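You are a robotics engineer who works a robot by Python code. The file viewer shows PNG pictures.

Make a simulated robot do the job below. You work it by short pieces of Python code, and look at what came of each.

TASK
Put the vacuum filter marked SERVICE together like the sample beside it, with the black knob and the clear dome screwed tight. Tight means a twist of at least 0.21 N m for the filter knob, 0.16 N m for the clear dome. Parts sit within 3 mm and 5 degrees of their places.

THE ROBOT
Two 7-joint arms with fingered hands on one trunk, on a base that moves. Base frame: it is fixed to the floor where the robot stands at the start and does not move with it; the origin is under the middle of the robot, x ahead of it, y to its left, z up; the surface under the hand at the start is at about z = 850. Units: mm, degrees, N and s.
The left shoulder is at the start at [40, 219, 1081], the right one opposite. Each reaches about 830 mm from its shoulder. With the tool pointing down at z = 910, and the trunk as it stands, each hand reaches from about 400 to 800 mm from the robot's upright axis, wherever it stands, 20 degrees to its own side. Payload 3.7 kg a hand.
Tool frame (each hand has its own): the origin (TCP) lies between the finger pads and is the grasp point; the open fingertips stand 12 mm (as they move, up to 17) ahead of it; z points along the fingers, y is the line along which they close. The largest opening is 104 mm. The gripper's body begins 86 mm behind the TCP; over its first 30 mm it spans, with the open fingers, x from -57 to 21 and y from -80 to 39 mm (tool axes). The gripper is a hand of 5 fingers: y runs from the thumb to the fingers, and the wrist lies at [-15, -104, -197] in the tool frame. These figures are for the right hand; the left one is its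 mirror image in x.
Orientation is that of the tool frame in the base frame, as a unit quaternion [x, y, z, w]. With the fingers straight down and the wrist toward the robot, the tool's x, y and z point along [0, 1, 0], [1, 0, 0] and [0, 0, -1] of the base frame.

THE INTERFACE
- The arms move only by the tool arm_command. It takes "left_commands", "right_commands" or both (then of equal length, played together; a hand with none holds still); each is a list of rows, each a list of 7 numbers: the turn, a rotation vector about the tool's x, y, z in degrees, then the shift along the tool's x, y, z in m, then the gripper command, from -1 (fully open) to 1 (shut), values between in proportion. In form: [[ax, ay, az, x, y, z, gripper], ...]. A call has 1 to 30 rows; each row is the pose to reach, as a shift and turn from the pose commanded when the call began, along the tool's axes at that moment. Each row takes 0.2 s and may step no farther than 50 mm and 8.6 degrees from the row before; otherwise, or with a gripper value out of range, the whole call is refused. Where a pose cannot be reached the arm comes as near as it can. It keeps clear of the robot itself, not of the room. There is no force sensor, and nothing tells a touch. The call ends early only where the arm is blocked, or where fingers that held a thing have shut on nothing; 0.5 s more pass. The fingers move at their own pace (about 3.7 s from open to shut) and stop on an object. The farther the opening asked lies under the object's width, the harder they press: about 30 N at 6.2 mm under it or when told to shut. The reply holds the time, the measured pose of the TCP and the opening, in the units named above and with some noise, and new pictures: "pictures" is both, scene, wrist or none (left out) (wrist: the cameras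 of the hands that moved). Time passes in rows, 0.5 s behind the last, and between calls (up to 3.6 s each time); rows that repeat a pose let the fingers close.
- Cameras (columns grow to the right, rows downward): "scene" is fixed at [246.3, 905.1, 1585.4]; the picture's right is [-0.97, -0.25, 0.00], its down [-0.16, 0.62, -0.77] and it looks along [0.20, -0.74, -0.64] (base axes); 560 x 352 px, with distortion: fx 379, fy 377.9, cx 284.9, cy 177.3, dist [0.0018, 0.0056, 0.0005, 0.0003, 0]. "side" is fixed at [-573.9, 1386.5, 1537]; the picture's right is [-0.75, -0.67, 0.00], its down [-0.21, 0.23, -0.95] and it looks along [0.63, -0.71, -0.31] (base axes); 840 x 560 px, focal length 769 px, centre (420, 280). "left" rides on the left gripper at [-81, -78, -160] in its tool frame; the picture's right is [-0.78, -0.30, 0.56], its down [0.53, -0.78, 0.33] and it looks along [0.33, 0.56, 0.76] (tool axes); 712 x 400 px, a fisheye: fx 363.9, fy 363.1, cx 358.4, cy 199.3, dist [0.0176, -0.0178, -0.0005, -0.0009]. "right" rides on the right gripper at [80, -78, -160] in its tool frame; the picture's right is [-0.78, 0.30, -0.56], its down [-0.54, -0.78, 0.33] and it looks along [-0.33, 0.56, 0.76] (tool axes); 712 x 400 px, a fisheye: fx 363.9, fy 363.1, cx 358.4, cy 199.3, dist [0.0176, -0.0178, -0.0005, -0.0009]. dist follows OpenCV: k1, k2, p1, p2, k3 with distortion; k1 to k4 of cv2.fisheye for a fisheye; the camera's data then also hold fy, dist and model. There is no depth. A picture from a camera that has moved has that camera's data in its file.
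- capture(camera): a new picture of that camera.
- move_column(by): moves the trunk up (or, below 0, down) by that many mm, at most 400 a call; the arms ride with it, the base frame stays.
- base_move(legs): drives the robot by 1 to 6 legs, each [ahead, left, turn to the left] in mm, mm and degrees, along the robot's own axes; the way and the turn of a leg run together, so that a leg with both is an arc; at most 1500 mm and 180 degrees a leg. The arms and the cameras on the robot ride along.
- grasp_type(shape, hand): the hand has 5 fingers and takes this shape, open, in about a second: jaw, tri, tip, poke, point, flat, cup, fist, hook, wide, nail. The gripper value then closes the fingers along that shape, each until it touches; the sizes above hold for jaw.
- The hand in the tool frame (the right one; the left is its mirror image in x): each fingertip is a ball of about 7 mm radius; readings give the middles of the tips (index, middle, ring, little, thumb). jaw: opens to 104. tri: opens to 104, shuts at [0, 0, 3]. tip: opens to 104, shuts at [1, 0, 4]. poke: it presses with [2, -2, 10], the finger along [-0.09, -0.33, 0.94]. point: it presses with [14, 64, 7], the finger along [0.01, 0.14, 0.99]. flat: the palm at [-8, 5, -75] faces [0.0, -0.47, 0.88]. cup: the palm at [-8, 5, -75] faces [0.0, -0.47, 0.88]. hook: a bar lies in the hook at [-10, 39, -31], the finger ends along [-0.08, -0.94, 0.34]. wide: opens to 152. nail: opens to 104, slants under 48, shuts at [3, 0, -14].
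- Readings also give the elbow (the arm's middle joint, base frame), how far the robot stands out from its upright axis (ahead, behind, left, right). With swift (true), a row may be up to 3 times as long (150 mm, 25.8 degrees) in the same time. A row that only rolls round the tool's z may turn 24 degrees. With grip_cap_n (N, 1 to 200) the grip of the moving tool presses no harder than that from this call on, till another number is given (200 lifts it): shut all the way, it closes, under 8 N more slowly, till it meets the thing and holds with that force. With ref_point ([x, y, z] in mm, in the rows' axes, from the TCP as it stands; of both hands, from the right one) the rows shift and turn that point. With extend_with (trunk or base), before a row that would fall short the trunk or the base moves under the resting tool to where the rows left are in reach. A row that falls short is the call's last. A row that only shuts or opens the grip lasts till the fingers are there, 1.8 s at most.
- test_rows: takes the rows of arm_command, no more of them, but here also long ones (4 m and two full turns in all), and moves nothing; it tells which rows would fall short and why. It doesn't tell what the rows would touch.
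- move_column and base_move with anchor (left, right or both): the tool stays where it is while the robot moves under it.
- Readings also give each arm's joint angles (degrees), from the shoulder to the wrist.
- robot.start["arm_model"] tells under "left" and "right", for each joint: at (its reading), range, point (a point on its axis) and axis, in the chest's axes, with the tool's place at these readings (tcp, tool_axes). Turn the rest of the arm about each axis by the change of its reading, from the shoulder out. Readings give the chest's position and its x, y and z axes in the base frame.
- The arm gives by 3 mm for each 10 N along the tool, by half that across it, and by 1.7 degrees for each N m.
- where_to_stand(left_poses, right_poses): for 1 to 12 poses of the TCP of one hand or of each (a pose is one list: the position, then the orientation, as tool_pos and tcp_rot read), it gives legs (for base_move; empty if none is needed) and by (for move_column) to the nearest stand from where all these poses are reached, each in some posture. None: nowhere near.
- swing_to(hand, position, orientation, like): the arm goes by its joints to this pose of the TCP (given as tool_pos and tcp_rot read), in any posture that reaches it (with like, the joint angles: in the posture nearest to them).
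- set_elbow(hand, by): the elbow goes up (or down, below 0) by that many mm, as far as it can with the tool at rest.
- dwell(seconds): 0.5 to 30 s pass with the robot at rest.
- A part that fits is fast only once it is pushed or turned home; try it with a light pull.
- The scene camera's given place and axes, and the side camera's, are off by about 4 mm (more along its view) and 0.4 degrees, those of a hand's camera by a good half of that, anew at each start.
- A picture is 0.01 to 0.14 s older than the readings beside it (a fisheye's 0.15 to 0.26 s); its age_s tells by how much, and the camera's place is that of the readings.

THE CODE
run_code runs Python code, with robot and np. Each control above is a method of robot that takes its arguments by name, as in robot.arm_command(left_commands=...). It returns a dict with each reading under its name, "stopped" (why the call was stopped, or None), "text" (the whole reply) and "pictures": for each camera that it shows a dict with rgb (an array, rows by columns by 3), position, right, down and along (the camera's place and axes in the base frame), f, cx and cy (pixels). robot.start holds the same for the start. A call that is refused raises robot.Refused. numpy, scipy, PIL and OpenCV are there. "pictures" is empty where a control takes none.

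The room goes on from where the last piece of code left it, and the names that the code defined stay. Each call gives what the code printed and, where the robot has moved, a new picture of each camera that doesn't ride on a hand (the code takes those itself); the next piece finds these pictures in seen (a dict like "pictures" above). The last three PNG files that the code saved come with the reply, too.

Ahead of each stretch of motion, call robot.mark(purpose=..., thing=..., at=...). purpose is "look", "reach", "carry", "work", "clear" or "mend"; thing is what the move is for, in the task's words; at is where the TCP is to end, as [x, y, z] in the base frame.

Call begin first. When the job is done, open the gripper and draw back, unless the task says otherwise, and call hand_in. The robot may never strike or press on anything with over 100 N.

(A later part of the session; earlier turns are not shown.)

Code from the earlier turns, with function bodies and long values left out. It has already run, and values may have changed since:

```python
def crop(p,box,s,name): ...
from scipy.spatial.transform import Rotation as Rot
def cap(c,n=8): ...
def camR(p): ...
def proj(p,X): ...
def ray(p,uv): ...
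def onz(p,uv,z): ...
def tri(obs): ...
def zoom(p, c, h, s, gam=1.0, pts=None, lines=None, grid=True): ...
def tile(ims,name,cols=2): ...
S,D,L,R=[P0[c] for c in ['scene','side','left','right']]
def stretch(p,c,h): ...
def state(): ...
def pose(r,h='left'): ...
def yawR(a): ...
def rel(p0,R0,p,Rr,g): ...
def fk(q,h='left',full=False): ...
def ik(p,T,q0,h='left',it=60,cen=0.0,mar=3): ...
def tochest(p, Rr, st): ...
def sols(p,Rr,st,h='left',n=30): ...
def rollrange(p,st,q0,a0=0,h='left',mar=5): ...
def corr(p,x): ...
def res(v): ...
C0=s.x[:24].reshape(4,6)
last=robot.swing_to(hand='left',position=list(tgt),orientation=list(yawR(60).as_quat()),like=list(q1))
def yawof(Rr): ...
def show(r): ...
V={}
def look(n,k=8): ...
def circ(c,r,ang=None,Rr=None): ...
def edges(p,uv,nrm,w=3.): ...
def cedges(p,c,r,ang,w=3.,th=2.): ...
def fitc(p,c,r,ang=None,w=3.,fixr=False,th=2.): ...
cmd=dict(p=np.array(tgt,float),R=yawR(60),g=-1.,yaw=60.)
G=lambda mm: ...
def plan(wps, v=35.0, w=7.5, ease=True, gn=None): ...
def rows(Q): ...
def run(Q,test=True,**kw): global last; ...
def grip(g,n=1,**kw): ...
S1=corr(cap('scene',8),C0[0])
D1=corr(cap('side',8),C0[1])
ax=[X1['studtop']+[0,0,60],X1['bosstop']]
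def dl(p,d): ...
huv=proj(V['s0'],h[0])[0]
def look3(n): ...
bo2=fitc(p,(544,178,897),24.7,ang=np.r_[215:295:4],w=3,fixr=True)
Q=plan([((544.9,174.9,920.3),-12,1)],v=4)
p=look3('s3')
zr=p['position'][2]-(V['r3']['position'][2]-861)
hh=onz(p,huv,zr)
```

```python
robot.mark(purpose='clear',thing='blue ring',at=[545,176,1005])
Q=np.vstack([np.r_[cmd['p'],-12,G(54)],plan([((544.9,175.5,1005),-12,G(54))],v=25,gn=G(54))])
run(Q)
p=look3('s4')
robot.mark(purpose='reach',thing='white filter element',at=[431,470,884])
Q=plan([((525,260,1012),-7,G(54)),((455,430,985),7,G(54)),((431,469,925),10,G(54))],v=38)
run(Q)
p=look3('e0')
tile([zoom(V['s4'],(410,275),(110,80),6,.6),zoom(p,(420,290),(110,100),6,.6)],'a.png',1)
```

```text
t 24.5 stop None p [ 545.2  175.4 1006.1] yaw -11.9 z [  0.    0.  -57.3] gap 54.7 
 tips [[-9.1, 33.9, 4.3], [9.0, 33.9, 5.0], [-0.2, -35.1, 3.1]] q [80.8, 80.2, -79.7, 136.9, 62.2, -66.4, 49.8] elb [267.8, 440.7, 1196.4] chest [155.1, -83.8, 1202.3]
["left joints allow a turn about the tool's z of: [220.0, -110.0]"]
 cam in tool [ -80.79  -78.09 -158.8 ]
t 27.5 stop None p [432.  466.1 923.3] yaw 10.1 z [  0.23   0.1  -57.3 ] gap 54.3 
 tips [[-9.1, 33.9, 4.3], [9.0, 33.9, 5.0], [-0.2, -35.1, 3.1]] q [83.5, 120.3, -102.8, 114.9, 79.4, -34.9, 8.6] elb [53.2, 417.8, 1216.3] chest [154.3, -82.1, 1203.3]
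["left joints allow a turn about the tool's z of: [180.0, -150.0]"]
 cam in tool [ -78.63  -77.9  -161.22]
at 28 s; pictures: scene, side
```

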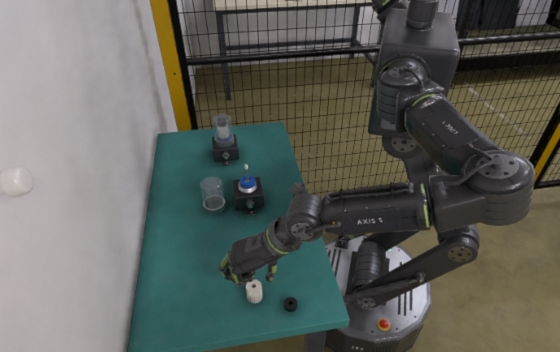

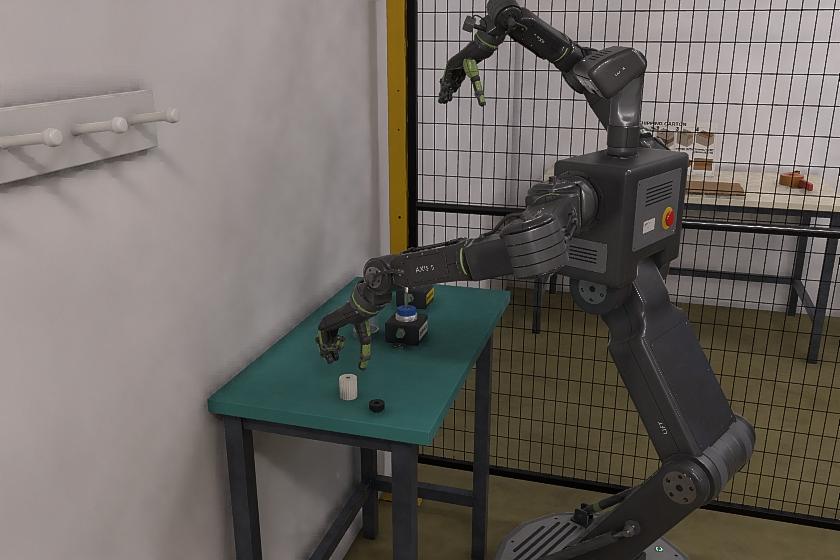

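```python
p=V['e0']; t,Rr=pose(last)
for z in (888,891):
    a=fitc(p,(431,469.5,z),17,w=5,ang=np.r_[-40:140:5]); b=fitc(p,a[0],4.7,w=3); print(a[0],a[1],a[3],b[0],b[1],b[3])
lo=fitc(p,(431,469.5,849.5),17,w=5,ang=np.r_[160:310:5]); print(lo[0],lo[1],lo[3])
tile([zoom(p,(420,290),(110,90),6,.6,pts=np.vstack([a[2],b[2],lo[2]]))],'a.png',1)
tile([zoom(V['s4'],(410,275),(80,60),8,.6)],'b.png',1)
tile([zoom(p['D'],(410,290),40,10,.7)],'c.png',1)
```

```text
[433.   467.14 888.  ] 16.741345167530426 0.15816698062828552 [433.03 467.26 888.  ] 4.272859410077098 0.0722510080633976
[432.01 465.73 891.  ] 16.48441576185516 0.15921013330697834 [432.04 465.84 891.  ] 4.200824468798011 0.07023238418396126
[432.83 467.17 849.5 ] 16.815097864789227 0.15985854085563886
at 28 s; pictures: a.png, b.png, c.png
```

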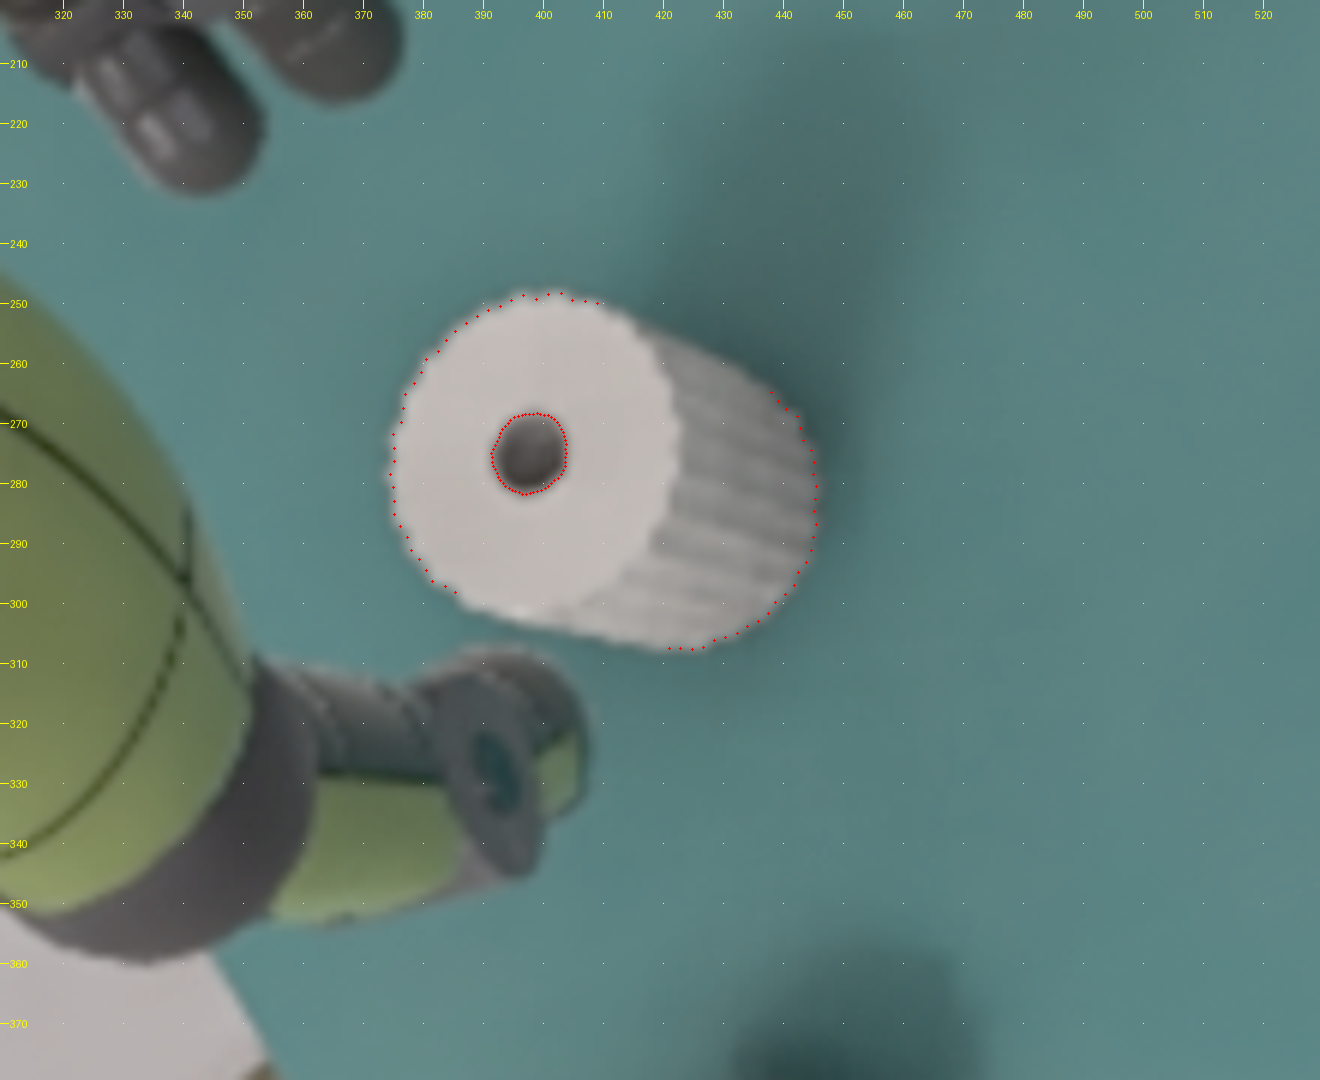

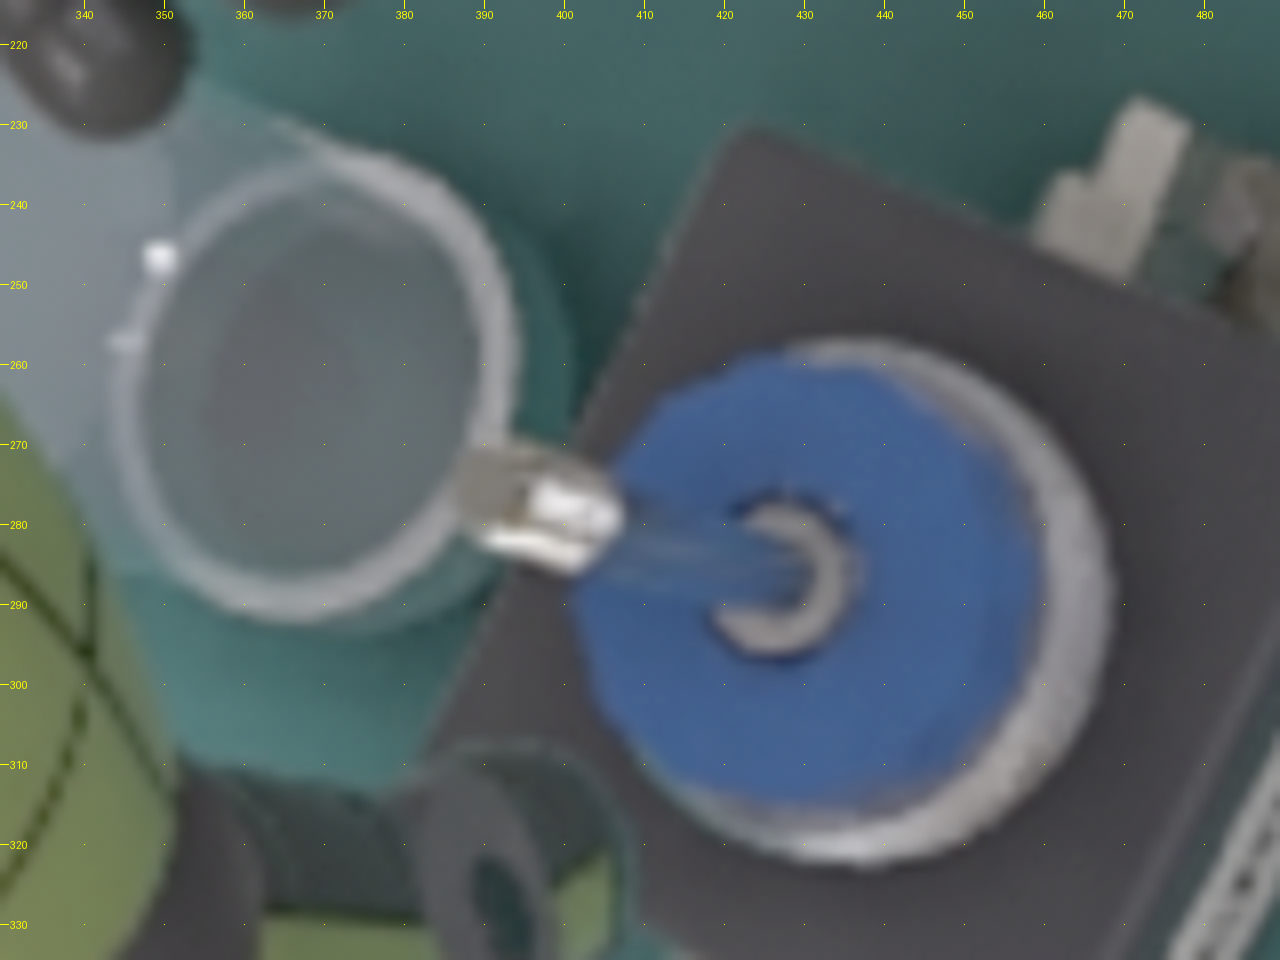

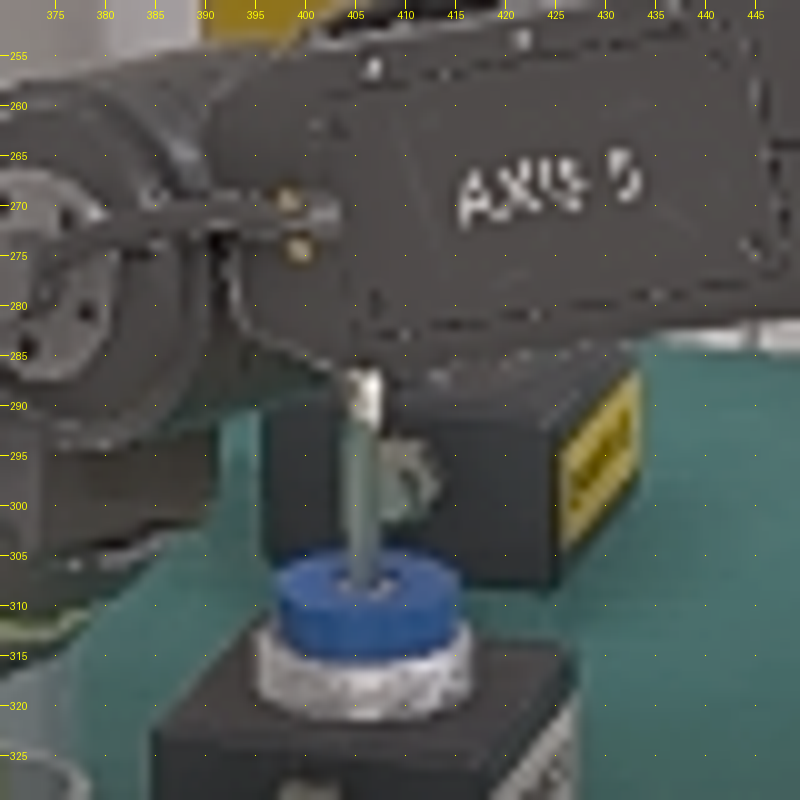

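```python
Q=plan([((431.3,469,883),10,G(48))],v=12)
run(Q)
p=look('e1')
def elemfit(p,c,H=39.):
    u=np.array(c[:2])-p['position'][:2]; az=np.degrees(np.arctan2(u[1],u[0]))
    b=fitc(p,c,4.3,w=4); b=fitc(p,b[0],4.3,w=2)
    lo=fitc(p,b[0]-[0,0,H],16.8,w=3,ang=az+np.r_[165:262:3],fixr=True)
    print(' hole',b[0],round(b[1],2),round(b[3],2),' bottom',lo[0],round(lo[3],2)); return b,lo
b,lo=elemfit(p,(432.8,467,888.5)); t,Rr=pose(last); print(Rr.inv().apply(b[0]-t))
if np.linalg.norm((b[0]-t)[:2])<3:
    grip(1,1,grip_cap_n=12)
    p=look3('e2'); b,lo=elemfit(p,b[0])
tile([zoom(p,(380,265),(75,60),9,.6,pts=np.vstack([b[2],lo[2]]))],'a.png',1)
```

```text
t 28.8 stop None p [432.2 468.9 884. ] yaw 10.1 z [  0.09  -0.07 -57.3 ] gap 48.4 
 tips [[-7.7, 31.1, 3.4], [9.3, 31.2, 3.9], [-1.0, -31.8, 2.8]] q [83.7, 117.5, -110.3, 112.0, 75.1, -28.2, 11.2] elb [66.4, 424.0, 1205.8] chest [153.7, -83.4, 1201.4]
["left joints allow a turn about the tool's z of: [0.0, 0.0]"]
 cam in tool [ -79.93  -77.82 -160.28]
 hole [431.83 466.64 888.5 ] 4.24 0.07  bottom [431.9  467.06 849.5 ] 0.15
[-2.16 -0.75 -4.5 ]
t 30.5 stop None p [432.  468.8 884.2] yaw 10.1 z [  0.16   0.01 -57.3 ] gap 24.8 
 tips [[-9.4, 17.4, 4.1], [9.0, 19.7, 4.2], [0.0, -22.3, 2.6]] q [83.7, 117.5, -110.3, 112.1, 75.0, -28.3, 11.2] elb [62.8, 424.7, 1209.6] chest [153.5, -83.5, 1201.4]
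["left joints allow a turn about the tool's z of: [0.0, 0.0]"]
 cam in tool [ -79.83  -77.59 -160.5 ]
 hole [433.7 468.8 888.5] 4.37 0.06  bottom [433.14 468.79 849.5 ] 0.14
at 31 s; pictures: scene, side, a.png
```

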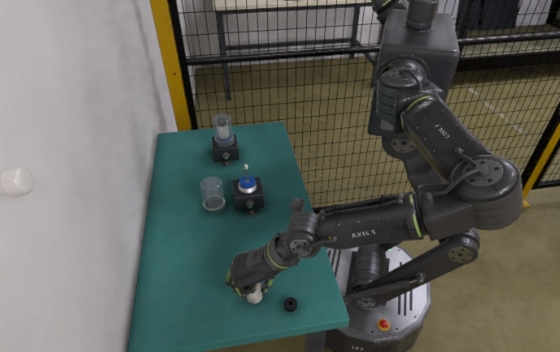

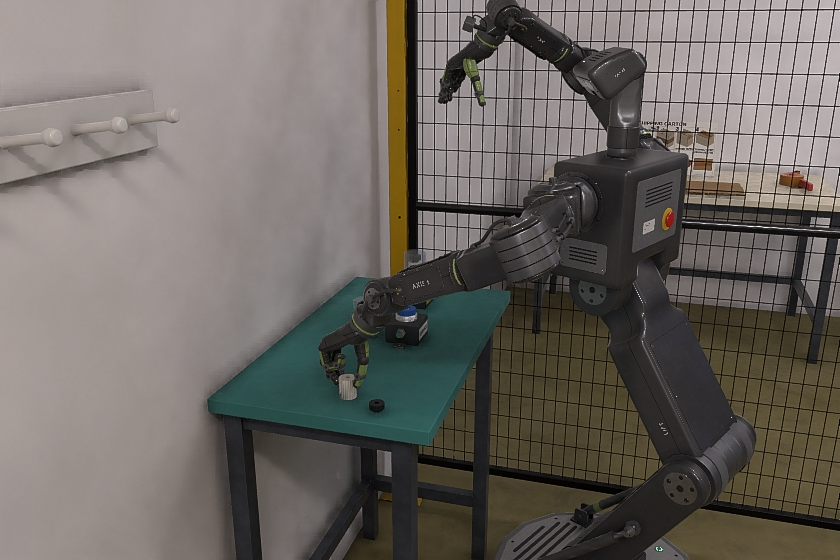

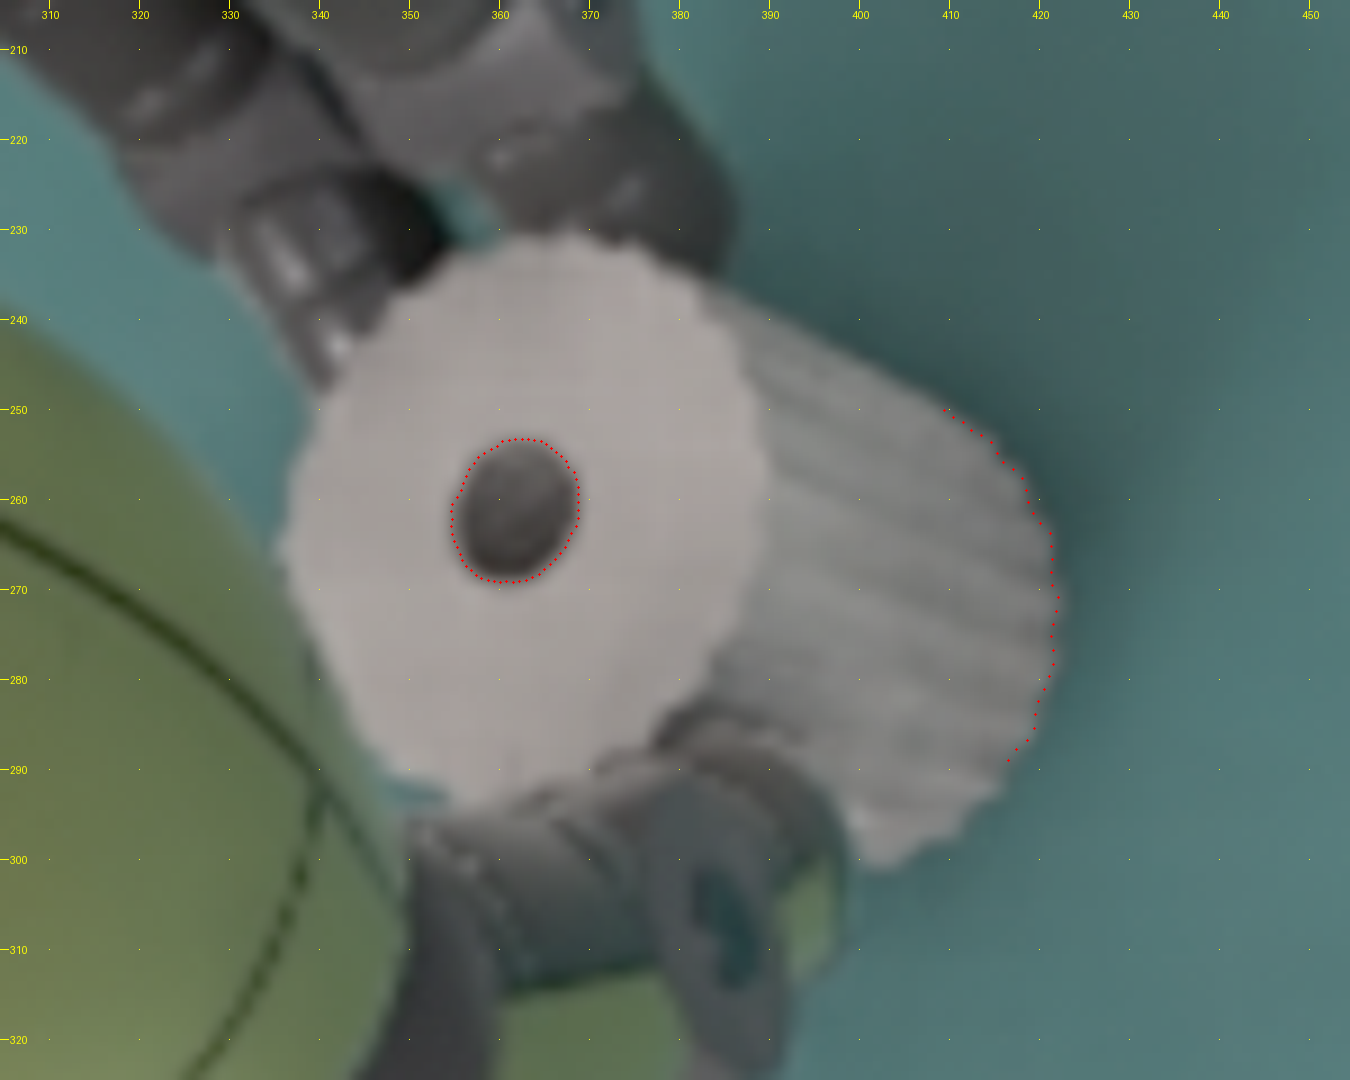

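```python
robot.mark(purpose='carry',thing='white filter element onto the stud',at=[545,176,957])
Q=plan([((433,467,915),10,1),((470,400,1010),3,1),((530,250,1058),-10,1),((544.3,175.3,1050),-14,1)],v=34)
print(len(Q))
print(robot.test_rows(left_commands=rows(np.vstack([Q,[545,175,957,-14,1]])))['text'][:200])
run(Q)
p=look3('e3')
tile([zoom(p,(410,280),(100,70),7,.6)],'a.png',1)
tile([zoom(p['S'],(245,158),28,12,.7,lines=[proj(S1,ax)]),zoom(p['D'],(405,280),28,12,.7,lines=[proj(D1,ax)])],'b.png')
```

```text
12
every row is in reach
left fingertips at the last pose, as now bent (base frame): [[560.0, 162.0, 953.0], [566.0, 179.0, 953.0], [544.0, 201.0, 1017.0], [546.0, 212.0, 1023.0], [524.0, 180.0, 954.0]]
t 33.4 stop None p [ 544.5  174.4 1049.4] yaw -14.1 z [ -0.2  -0.3 -57.3] gap 24.8 
 tips [[-9.4, 17.4, 4.1], [9.0, 19.7, 4.2], [-1.4, -22.0, 3.3]] q [85.1, 79.9, -73.8, 135.5, 72.5, -71.1, 44.2] elb [267.7, 442.3, 1201.6] chest [155.9, -83.9, 1202.9]
["left joints allow a turn about the tool's z of: [210.0, -120.0]"]
 cam in tool [ -80.57  -77.82 -160.96]
at 33 s; pictures: scene, side, a.png, b.png
```

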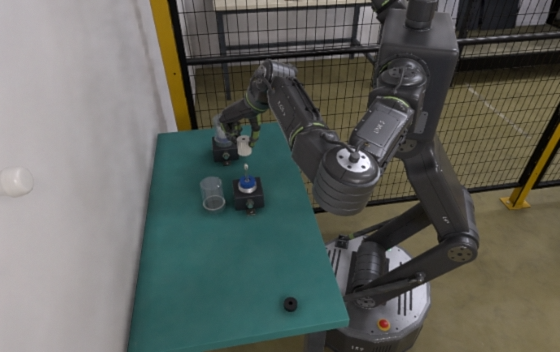

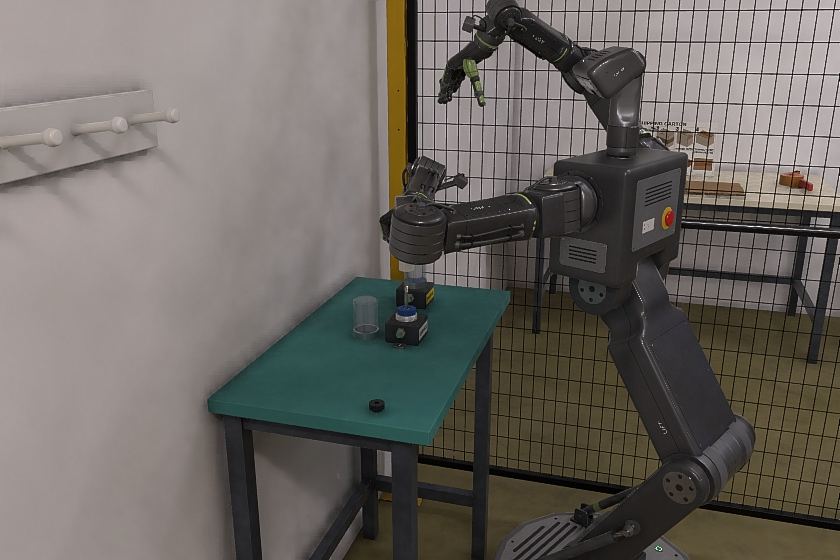

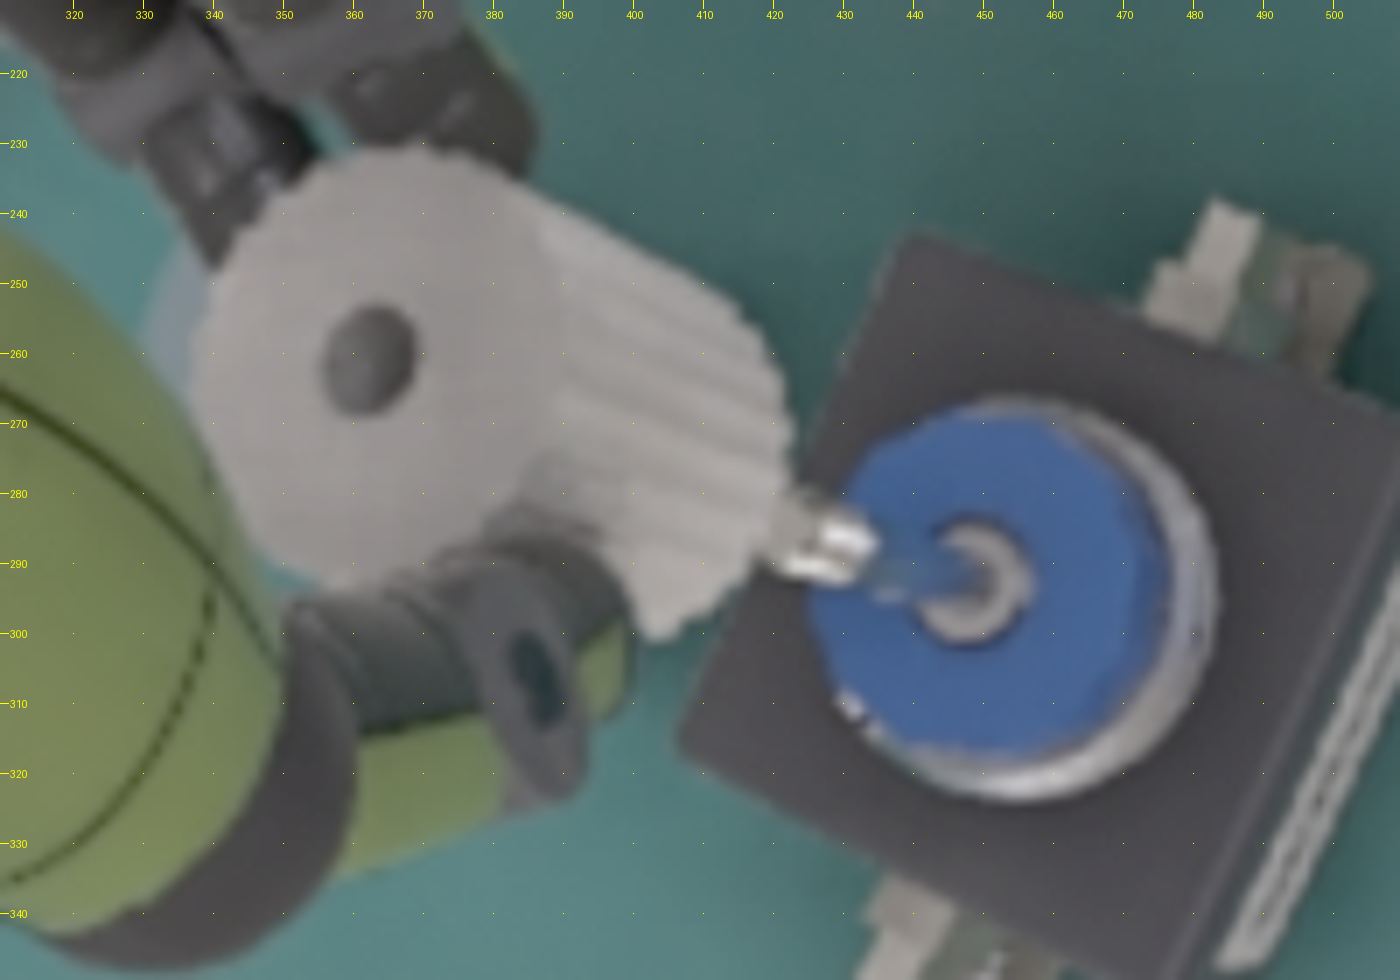

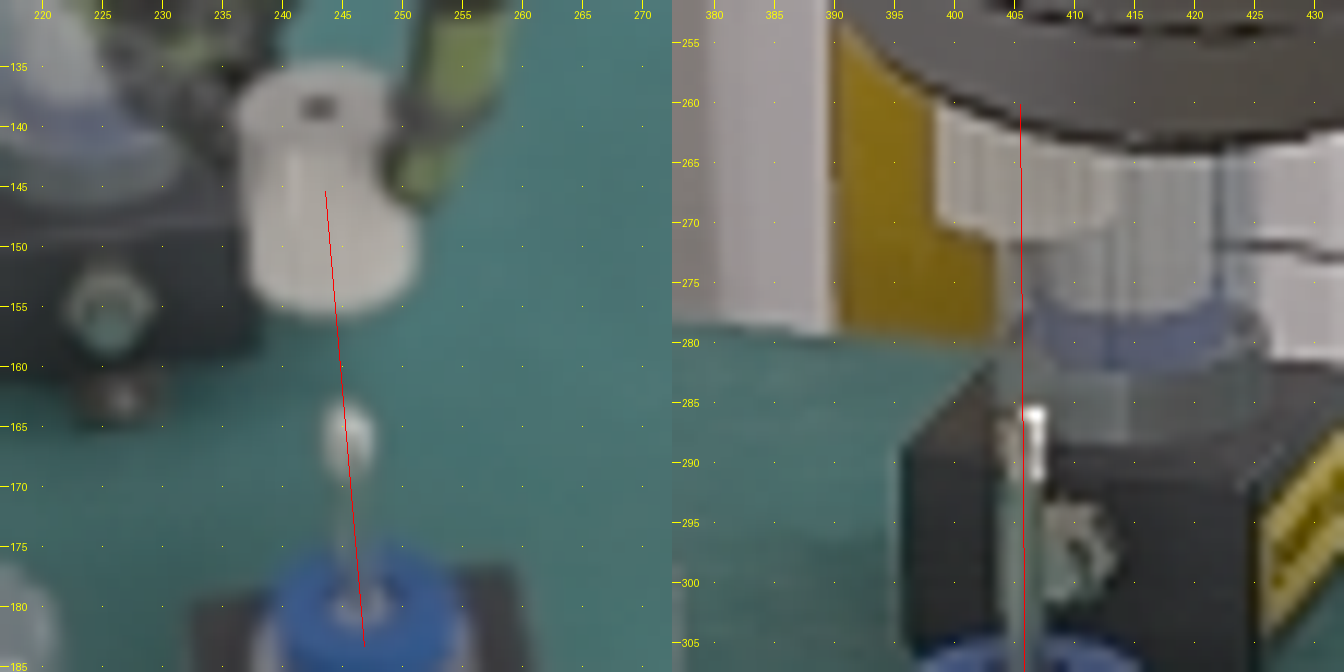

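```python
def bossfit(p,rng_=(125,240)):
    u=np.array([544.5,177])-p['position'][:2]; az=np.degrees(np.arctan2(u[1],u[0]))
    return fitc(p,(544.5,177,897),24.67,ang=az+np.r_[rng_[0]:rng_[1]:3],w=3,fixr=True)
def elemoff(p,rng_=(110,250)):
    z=p['position'][2]-(V['e2']['position'][2]-888.5)
    b,lo=elemfit(p,onz(p,(361.8,261.3),z)); bo=bossfit(p,rng_); print(' boss',bo[0],round(bo[3],2))
    print(' bottom-boss (depth,lat)',dl(p,lo[0]-bo[0]),' top-boss',dl(p,b[0]-bo[0])); return b,lo,bo
p=V['e3']; b,lo,bo=elemoff(p)
s_=onz(p,(422.8,285),975.5); print('stud',s_,dl(p,s_-bo[0]))
for n,uv in [('s0',(415,277.7)),('s1',(358.6,259.6)),('s4',(391.3,276))]:
    q=V[n]; s_=onz(q,uv,975.5); bb=bossfit(q); print(n,s_,bb[0],dl(q,s_-bb[0]))
q=V['s3']; bb=bossfit(q,(120,235)); print('s3 ring',dl(q,onz(q,(365.8,266.2),922.5)-bb[0]))
def hedge(p,v,u0,w=2.5):
    e,s=edges(p,np.array([[u0,vv] for vv in v],float),np.array([[1.,0]]*len(v)),w); return e[:,0].mean()
Dq,Sq=p['D'],p['S']
print('side boss',hedge(Dq,[315,316,317],395),hedge(Dq,[315,316,317],416.5),'stud',hedge(D,range(293,307),403.7,1.5),hedge(D,range(302,307),407.7,1.5),'elem',hedge(Dq,range(264,269),398.3),hedge(Dq,range(265,269),413.4))
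print('scene boss',hedge(S,[184,185,186],237.5),hedge(S,[184,185,186],256),'stud',hedge(S,[165,166,167],243.6,1.5),hedge(S,[165,166,167],247.5,1.5),'elem',hedge(Sq,[149,150,151],237.2),hedge(Sq,[149,150,151],251.2))
```

```text
hole [ 545.32  172.94 1055.  ] 4.35 0.07  bottom [ 544.81  173.49 1016.  ] 0.18
 boss [545.42 175.35 897.  ] 0.1
 bottom-boss (depth,lat) [-1.54 -1.22]  top-boss [-1.41 -1.96]
stud [544.37 174.64 975.5 ] [-1.27 -0.02]
s0 [542.98 177.07 975.5 ] [543.64 177.42 897.  ] [-0.75  0.06]
s1 [543.99 175.99 975.5 ] [545.07 176.76 897.  ] [-1.33 -0.04]
s4 [544.64 175.85 975.5 ] [545.64 176.79 897.  ] [-1.36 -0.18]
s3 ring [-1.4  -0.04]
side boss 395.3 416.4333333333334 stud 404.0142857142858 407.79999999999995 elem 398.5 413.24999999999994
scene boss 237.79999999999998 255.93333333333337 stud 244.0 247.36666666666667 elem 237.33333333333334 251.13333333333333
at 33 s; pictures: none, as the robot has not moved
```

```python
def dl2xy(p,d):
    u=np.array([545,179.])-p['position'][:2]; u/=np.linalg.norm(u); return np.r_[d[0]*u+d[1]*np.array([-u[1],u[0]]),0]
a_=b[0]-lo[0]; a_/=np.linalg.norm(a_); Rc=Rot.from_rotvec(np.cross(a_,[0,0,1])*.9)
TILT=yawR(-14).inv()*Rc*yawR(-14); print(TILT.as_rotvec(degrees=True))
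tg=cmd['p']+dl2xy(p,(0.1,1.6)); tg[2]=1014.5
run(plan([(tg,-14,1)],v=10)); print(cmd['p'])
p=look3('e4'); b,lo,bo=elemoff(p)
tile([zoom(p,(410,280),(100,70),7,.6,pts=np.vstack([b[2],lo[2],bo[2]]))],'a.png',1)
tile([zoom(p['S'],(245,163),24,14,.7,lines=[proj(S1,ax)]),zoom(p['D'],(405,285),24,14,.7,lines=[proj(D1,ax)])],'b.png')
```

```text
[-0.83 -0.53  0.  ]
t 34.9 stop None p [ 545.   177.5 1014.6] yaw -14.0 z [  0.49  -0.63 -57.29] gap 24.8 
 tips [[-9.4, 17.4, 4.1], [9.0, 19.7, 4.2], [-1.4, -22.0, 3.3]] q [79.7, 81.6, -76.8, 136.5, 65.4, -65.0, 45.8] elb [258.9, 446.5, 1194.1] chest [155.6, -83.8, 1202.9]
["left joints allow a turn about the tool's z of: [220.0, -130.0]"]
[ 543.5   176.69 1014.5 ]
 cam in tool [ -78.7   -79.16 -160.51]
 hole [ 545.41  177.87 1018.9 ] 4.39 0.06  bottom [545.09 178.03 979.9 ] 0.16
 boss [545.72 178.86 897.  ] 0.24
 bottom-boss (depth,lat) [-0.97 -0.4 ]  top-boss [-0.77 -0.7 ]
at 35 s; pictures: scene, side, a.png, b.png
```

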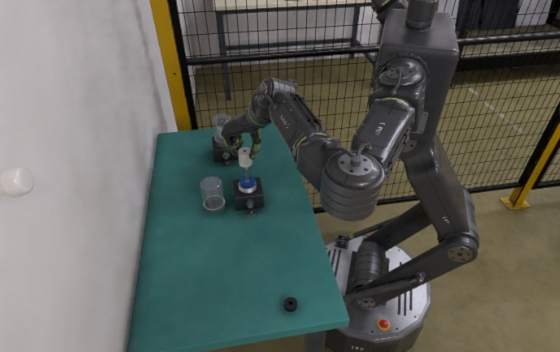

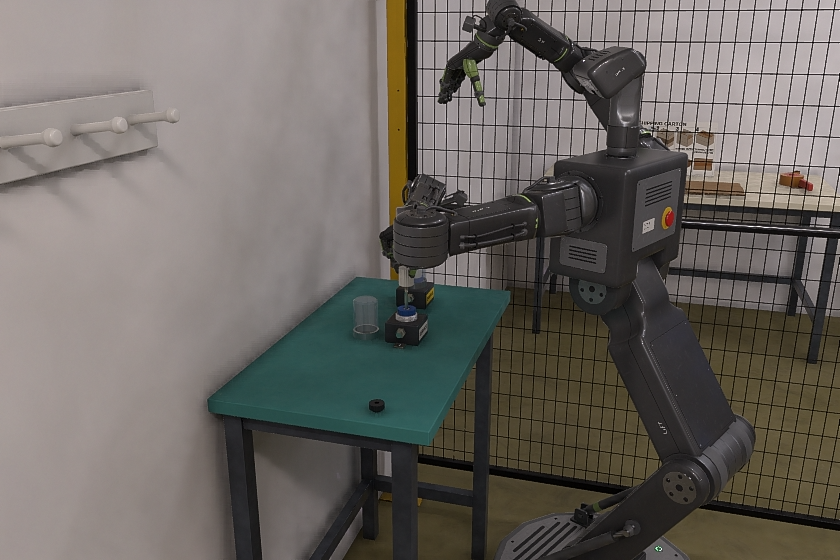

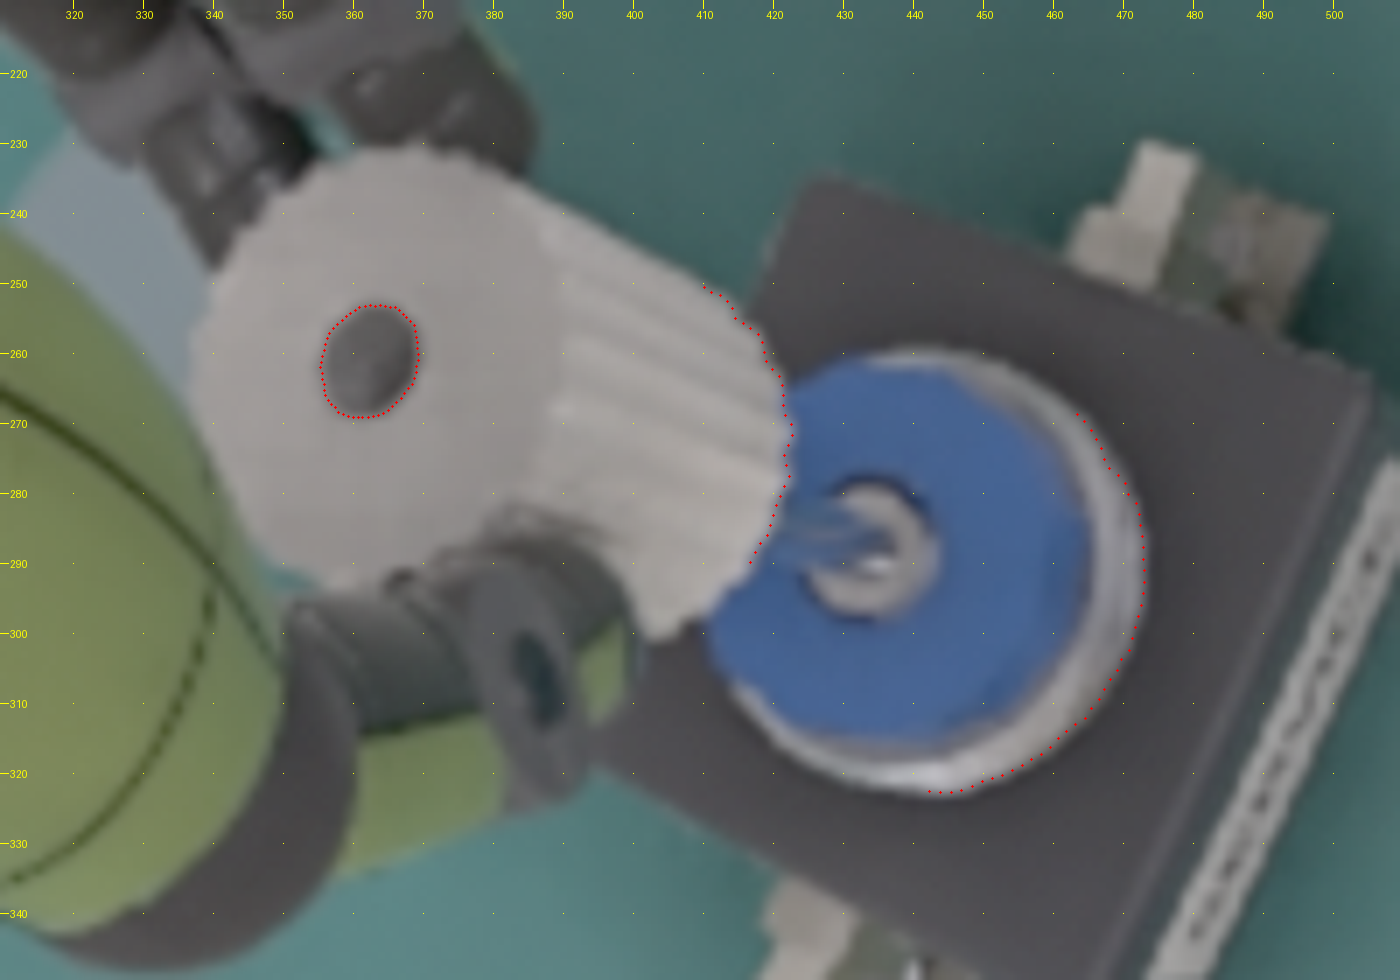

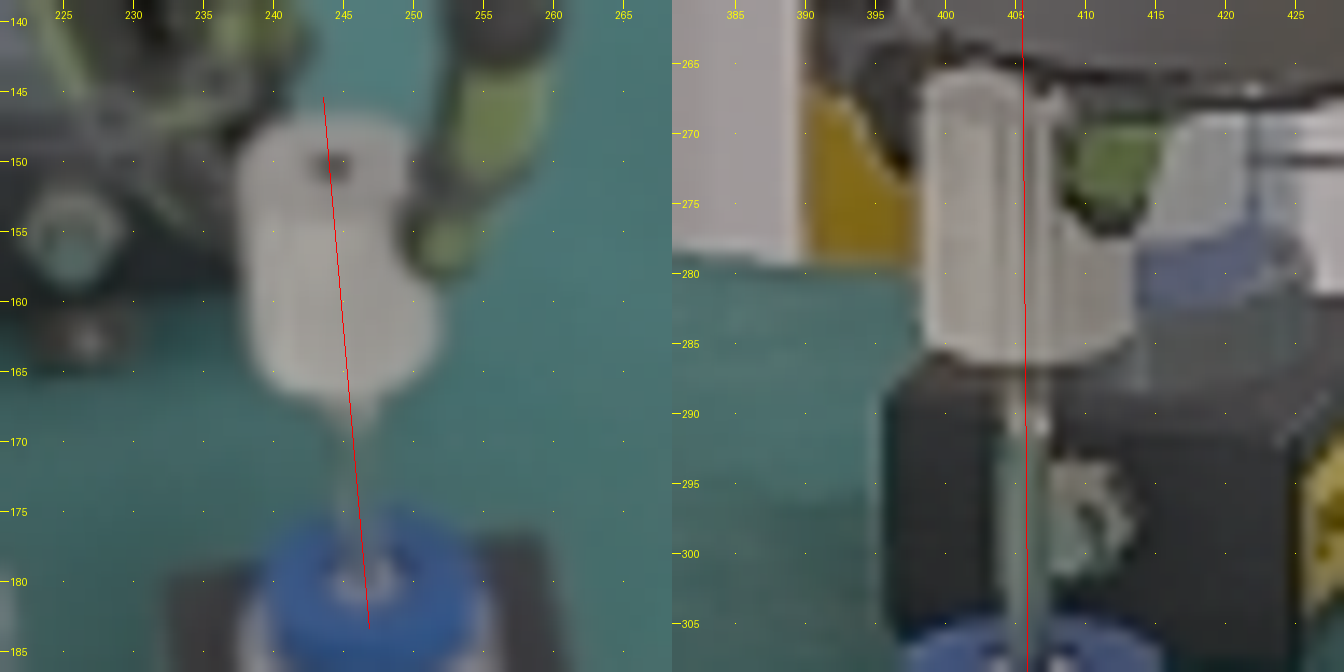

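```python
p=V['e4']; cc=onz(p,(433.3,288.3),922.5); print('vs collar',dl(p,lo[0]-cc),dl(p,b[0]-cc))
tg=cmd['p']+dl2xy(p,(0,0.3)); tg[2]=1004
run(plan([(tg,-14,1)],v=2.5)); print(cmd['p'])
p=look3('e5'); b,lo,bo=elemoff(p)
tile([zoom(p,(410,280),(100,70),7,.6,pts=np.vstack([b[2],lo[2],bo[2]]))],'a.png',1)
tile([zoom(p['S'],(245,163),24,14,.7,lines=[proj(S1,ax)]),zoom(p['D'],(405,285),24,14,.7,lines=[proj(D1,ax)])],'b.png')
```

```text
vs collar [ 0.53 -0.29] [ 0.72 -0.59]
t 36.7 stop None p [ 543.4  176.  1004. ] yaw -14.0 z [  0.49  -0.63 -57.29] gap 24.8 
 tips [[-9.4, 17.4, 4.1], [9.0, 19.7, 4.2], [-1.4, -22.0, 3.3]] q [78.0, 81.8, -77.7, 136.9, 63.0, -63.6, 46.8] elb [256.4, 444.4, 1192.6] chest [155.7, -83.7, 1202.9]
["left joints allow a turn about the tool's z of: [220.0, -110.0]"]
[ 543.35  176.95 1004.  ]
 cam in tool [ -79.37  -78.18 -158.99]
 hole [ 544.38  175.42 1006.8 ] 4.38 0.05  bottom [544.39 175.97 967.8 ] 0.15
 boss [545.51 176.74 897.  ] 0.18
 bottom-boss (depth,lat) [-1.36 -0.08]  top-boss [-1.65 -0.55]
at 37 s; pictures: scene, side, a.png, b.png
```

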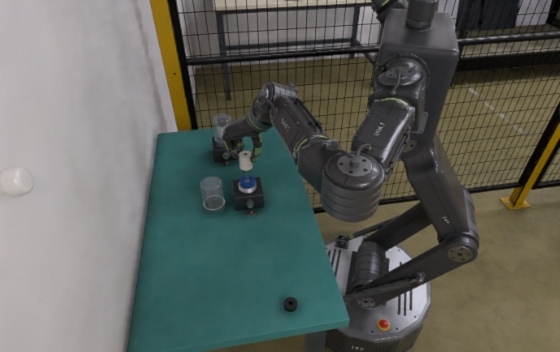

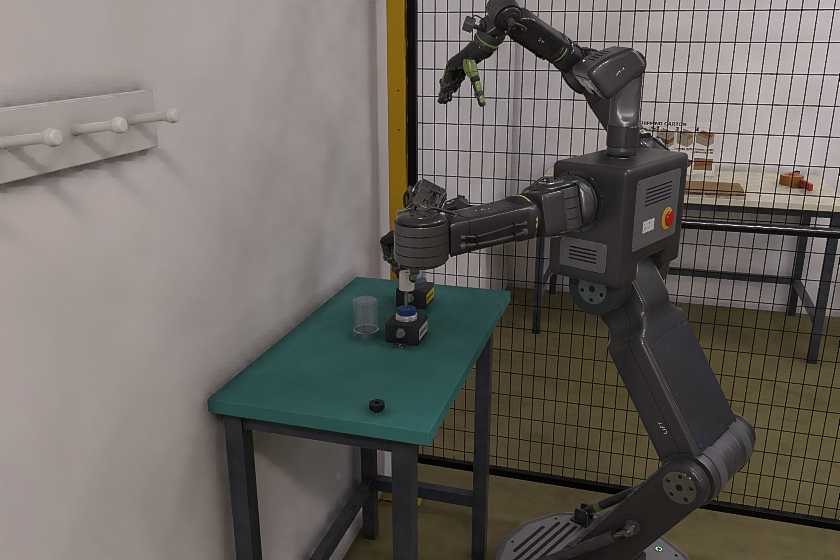

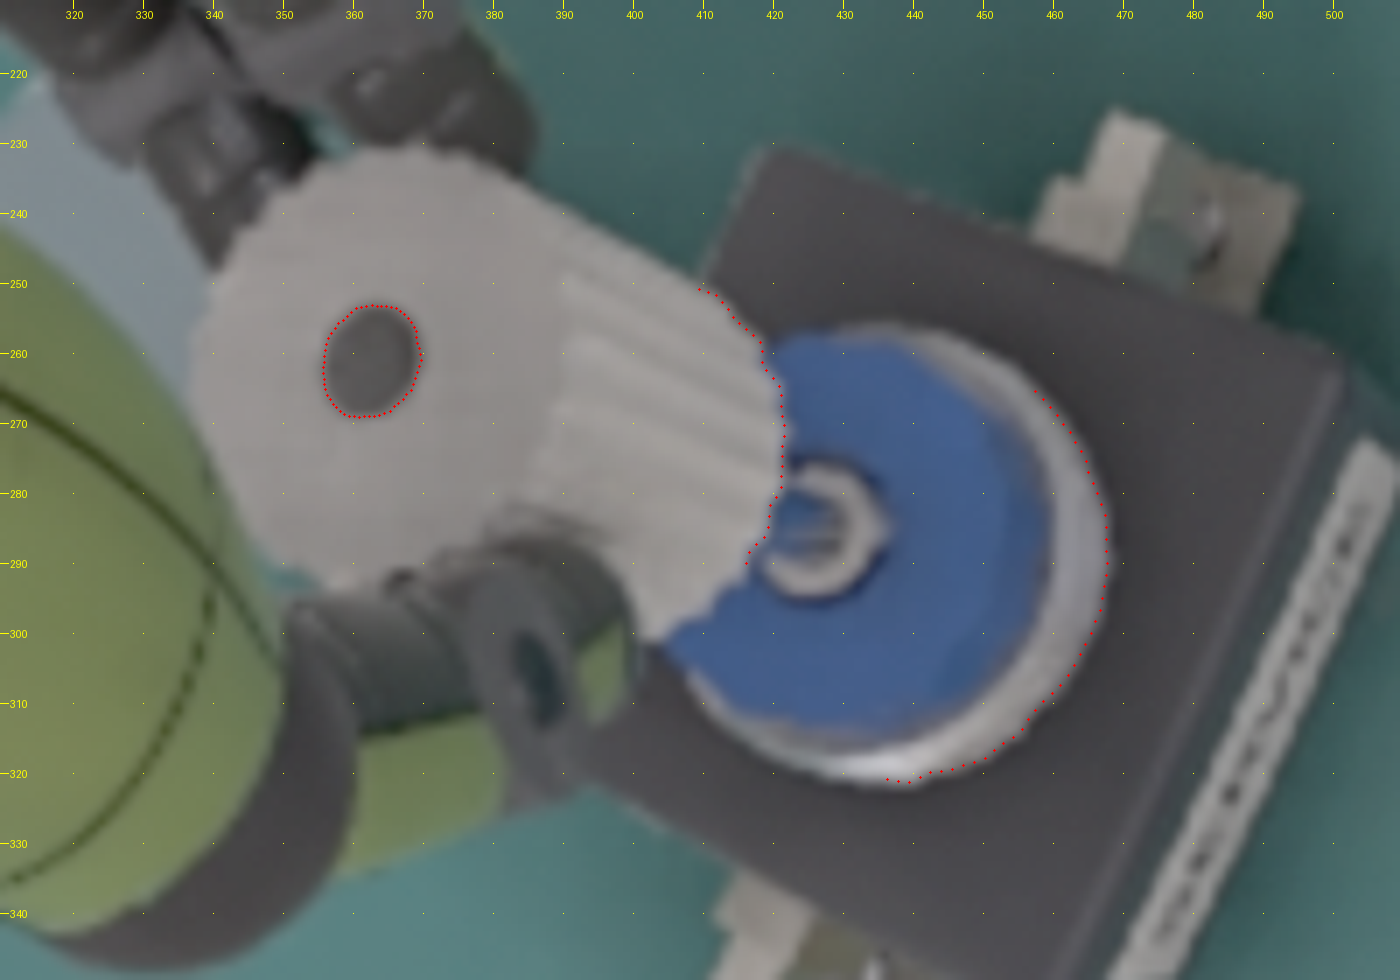

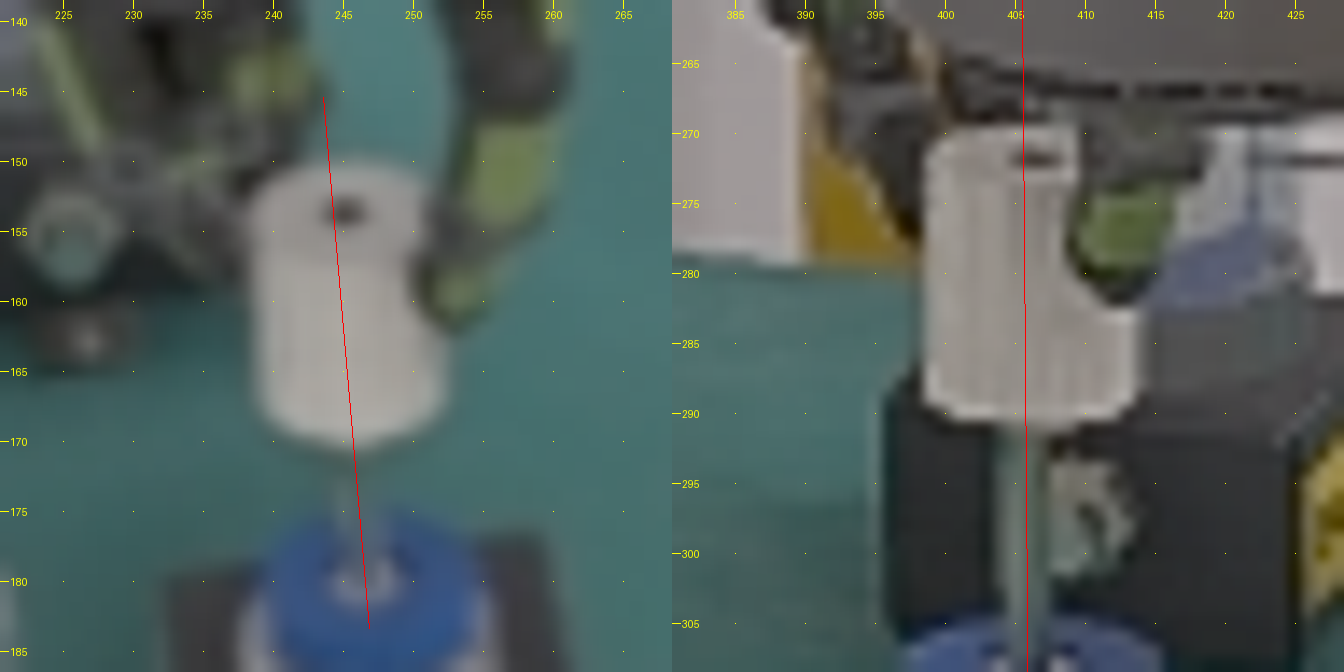

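```python
run(plan([((543.8,177.2,985),-14,1),((544.0,177.0,956),-14,1)],v=7))
p=look3('e6')
tile([zoom(p,(390,270),(100,70),7,.6)],'a.png',1)
tile([zoom(p['S'],(245,175),24,14,.7),zoom(p['D'],(405,300),24,14,.7)],'b.png')
```

```text
t 38.3 stop None p [544.6 177.4 956.2] yaw -14.0 z [  0.58  -0.56 -57.29] gap 24.7 
 tips [[-9.4, 17.4, 4.1], [9.0, 19.7, 4.2], [-1.4, -22.0, 3.3]] q [71.1, 81.2, -81.6, 135.8, 52.7, -57.6, 50.1] elb [257.3, 447.2, 1186.0] chest [155.6, -83.6, 1203.0]
["left joints allow a turn about the tool's z of: [220.0, -110.0]"]
 cam in tool [ -80.42  -78.99 -160.62]
at 38 s; pictures: scene, side, a.png, b.png
```

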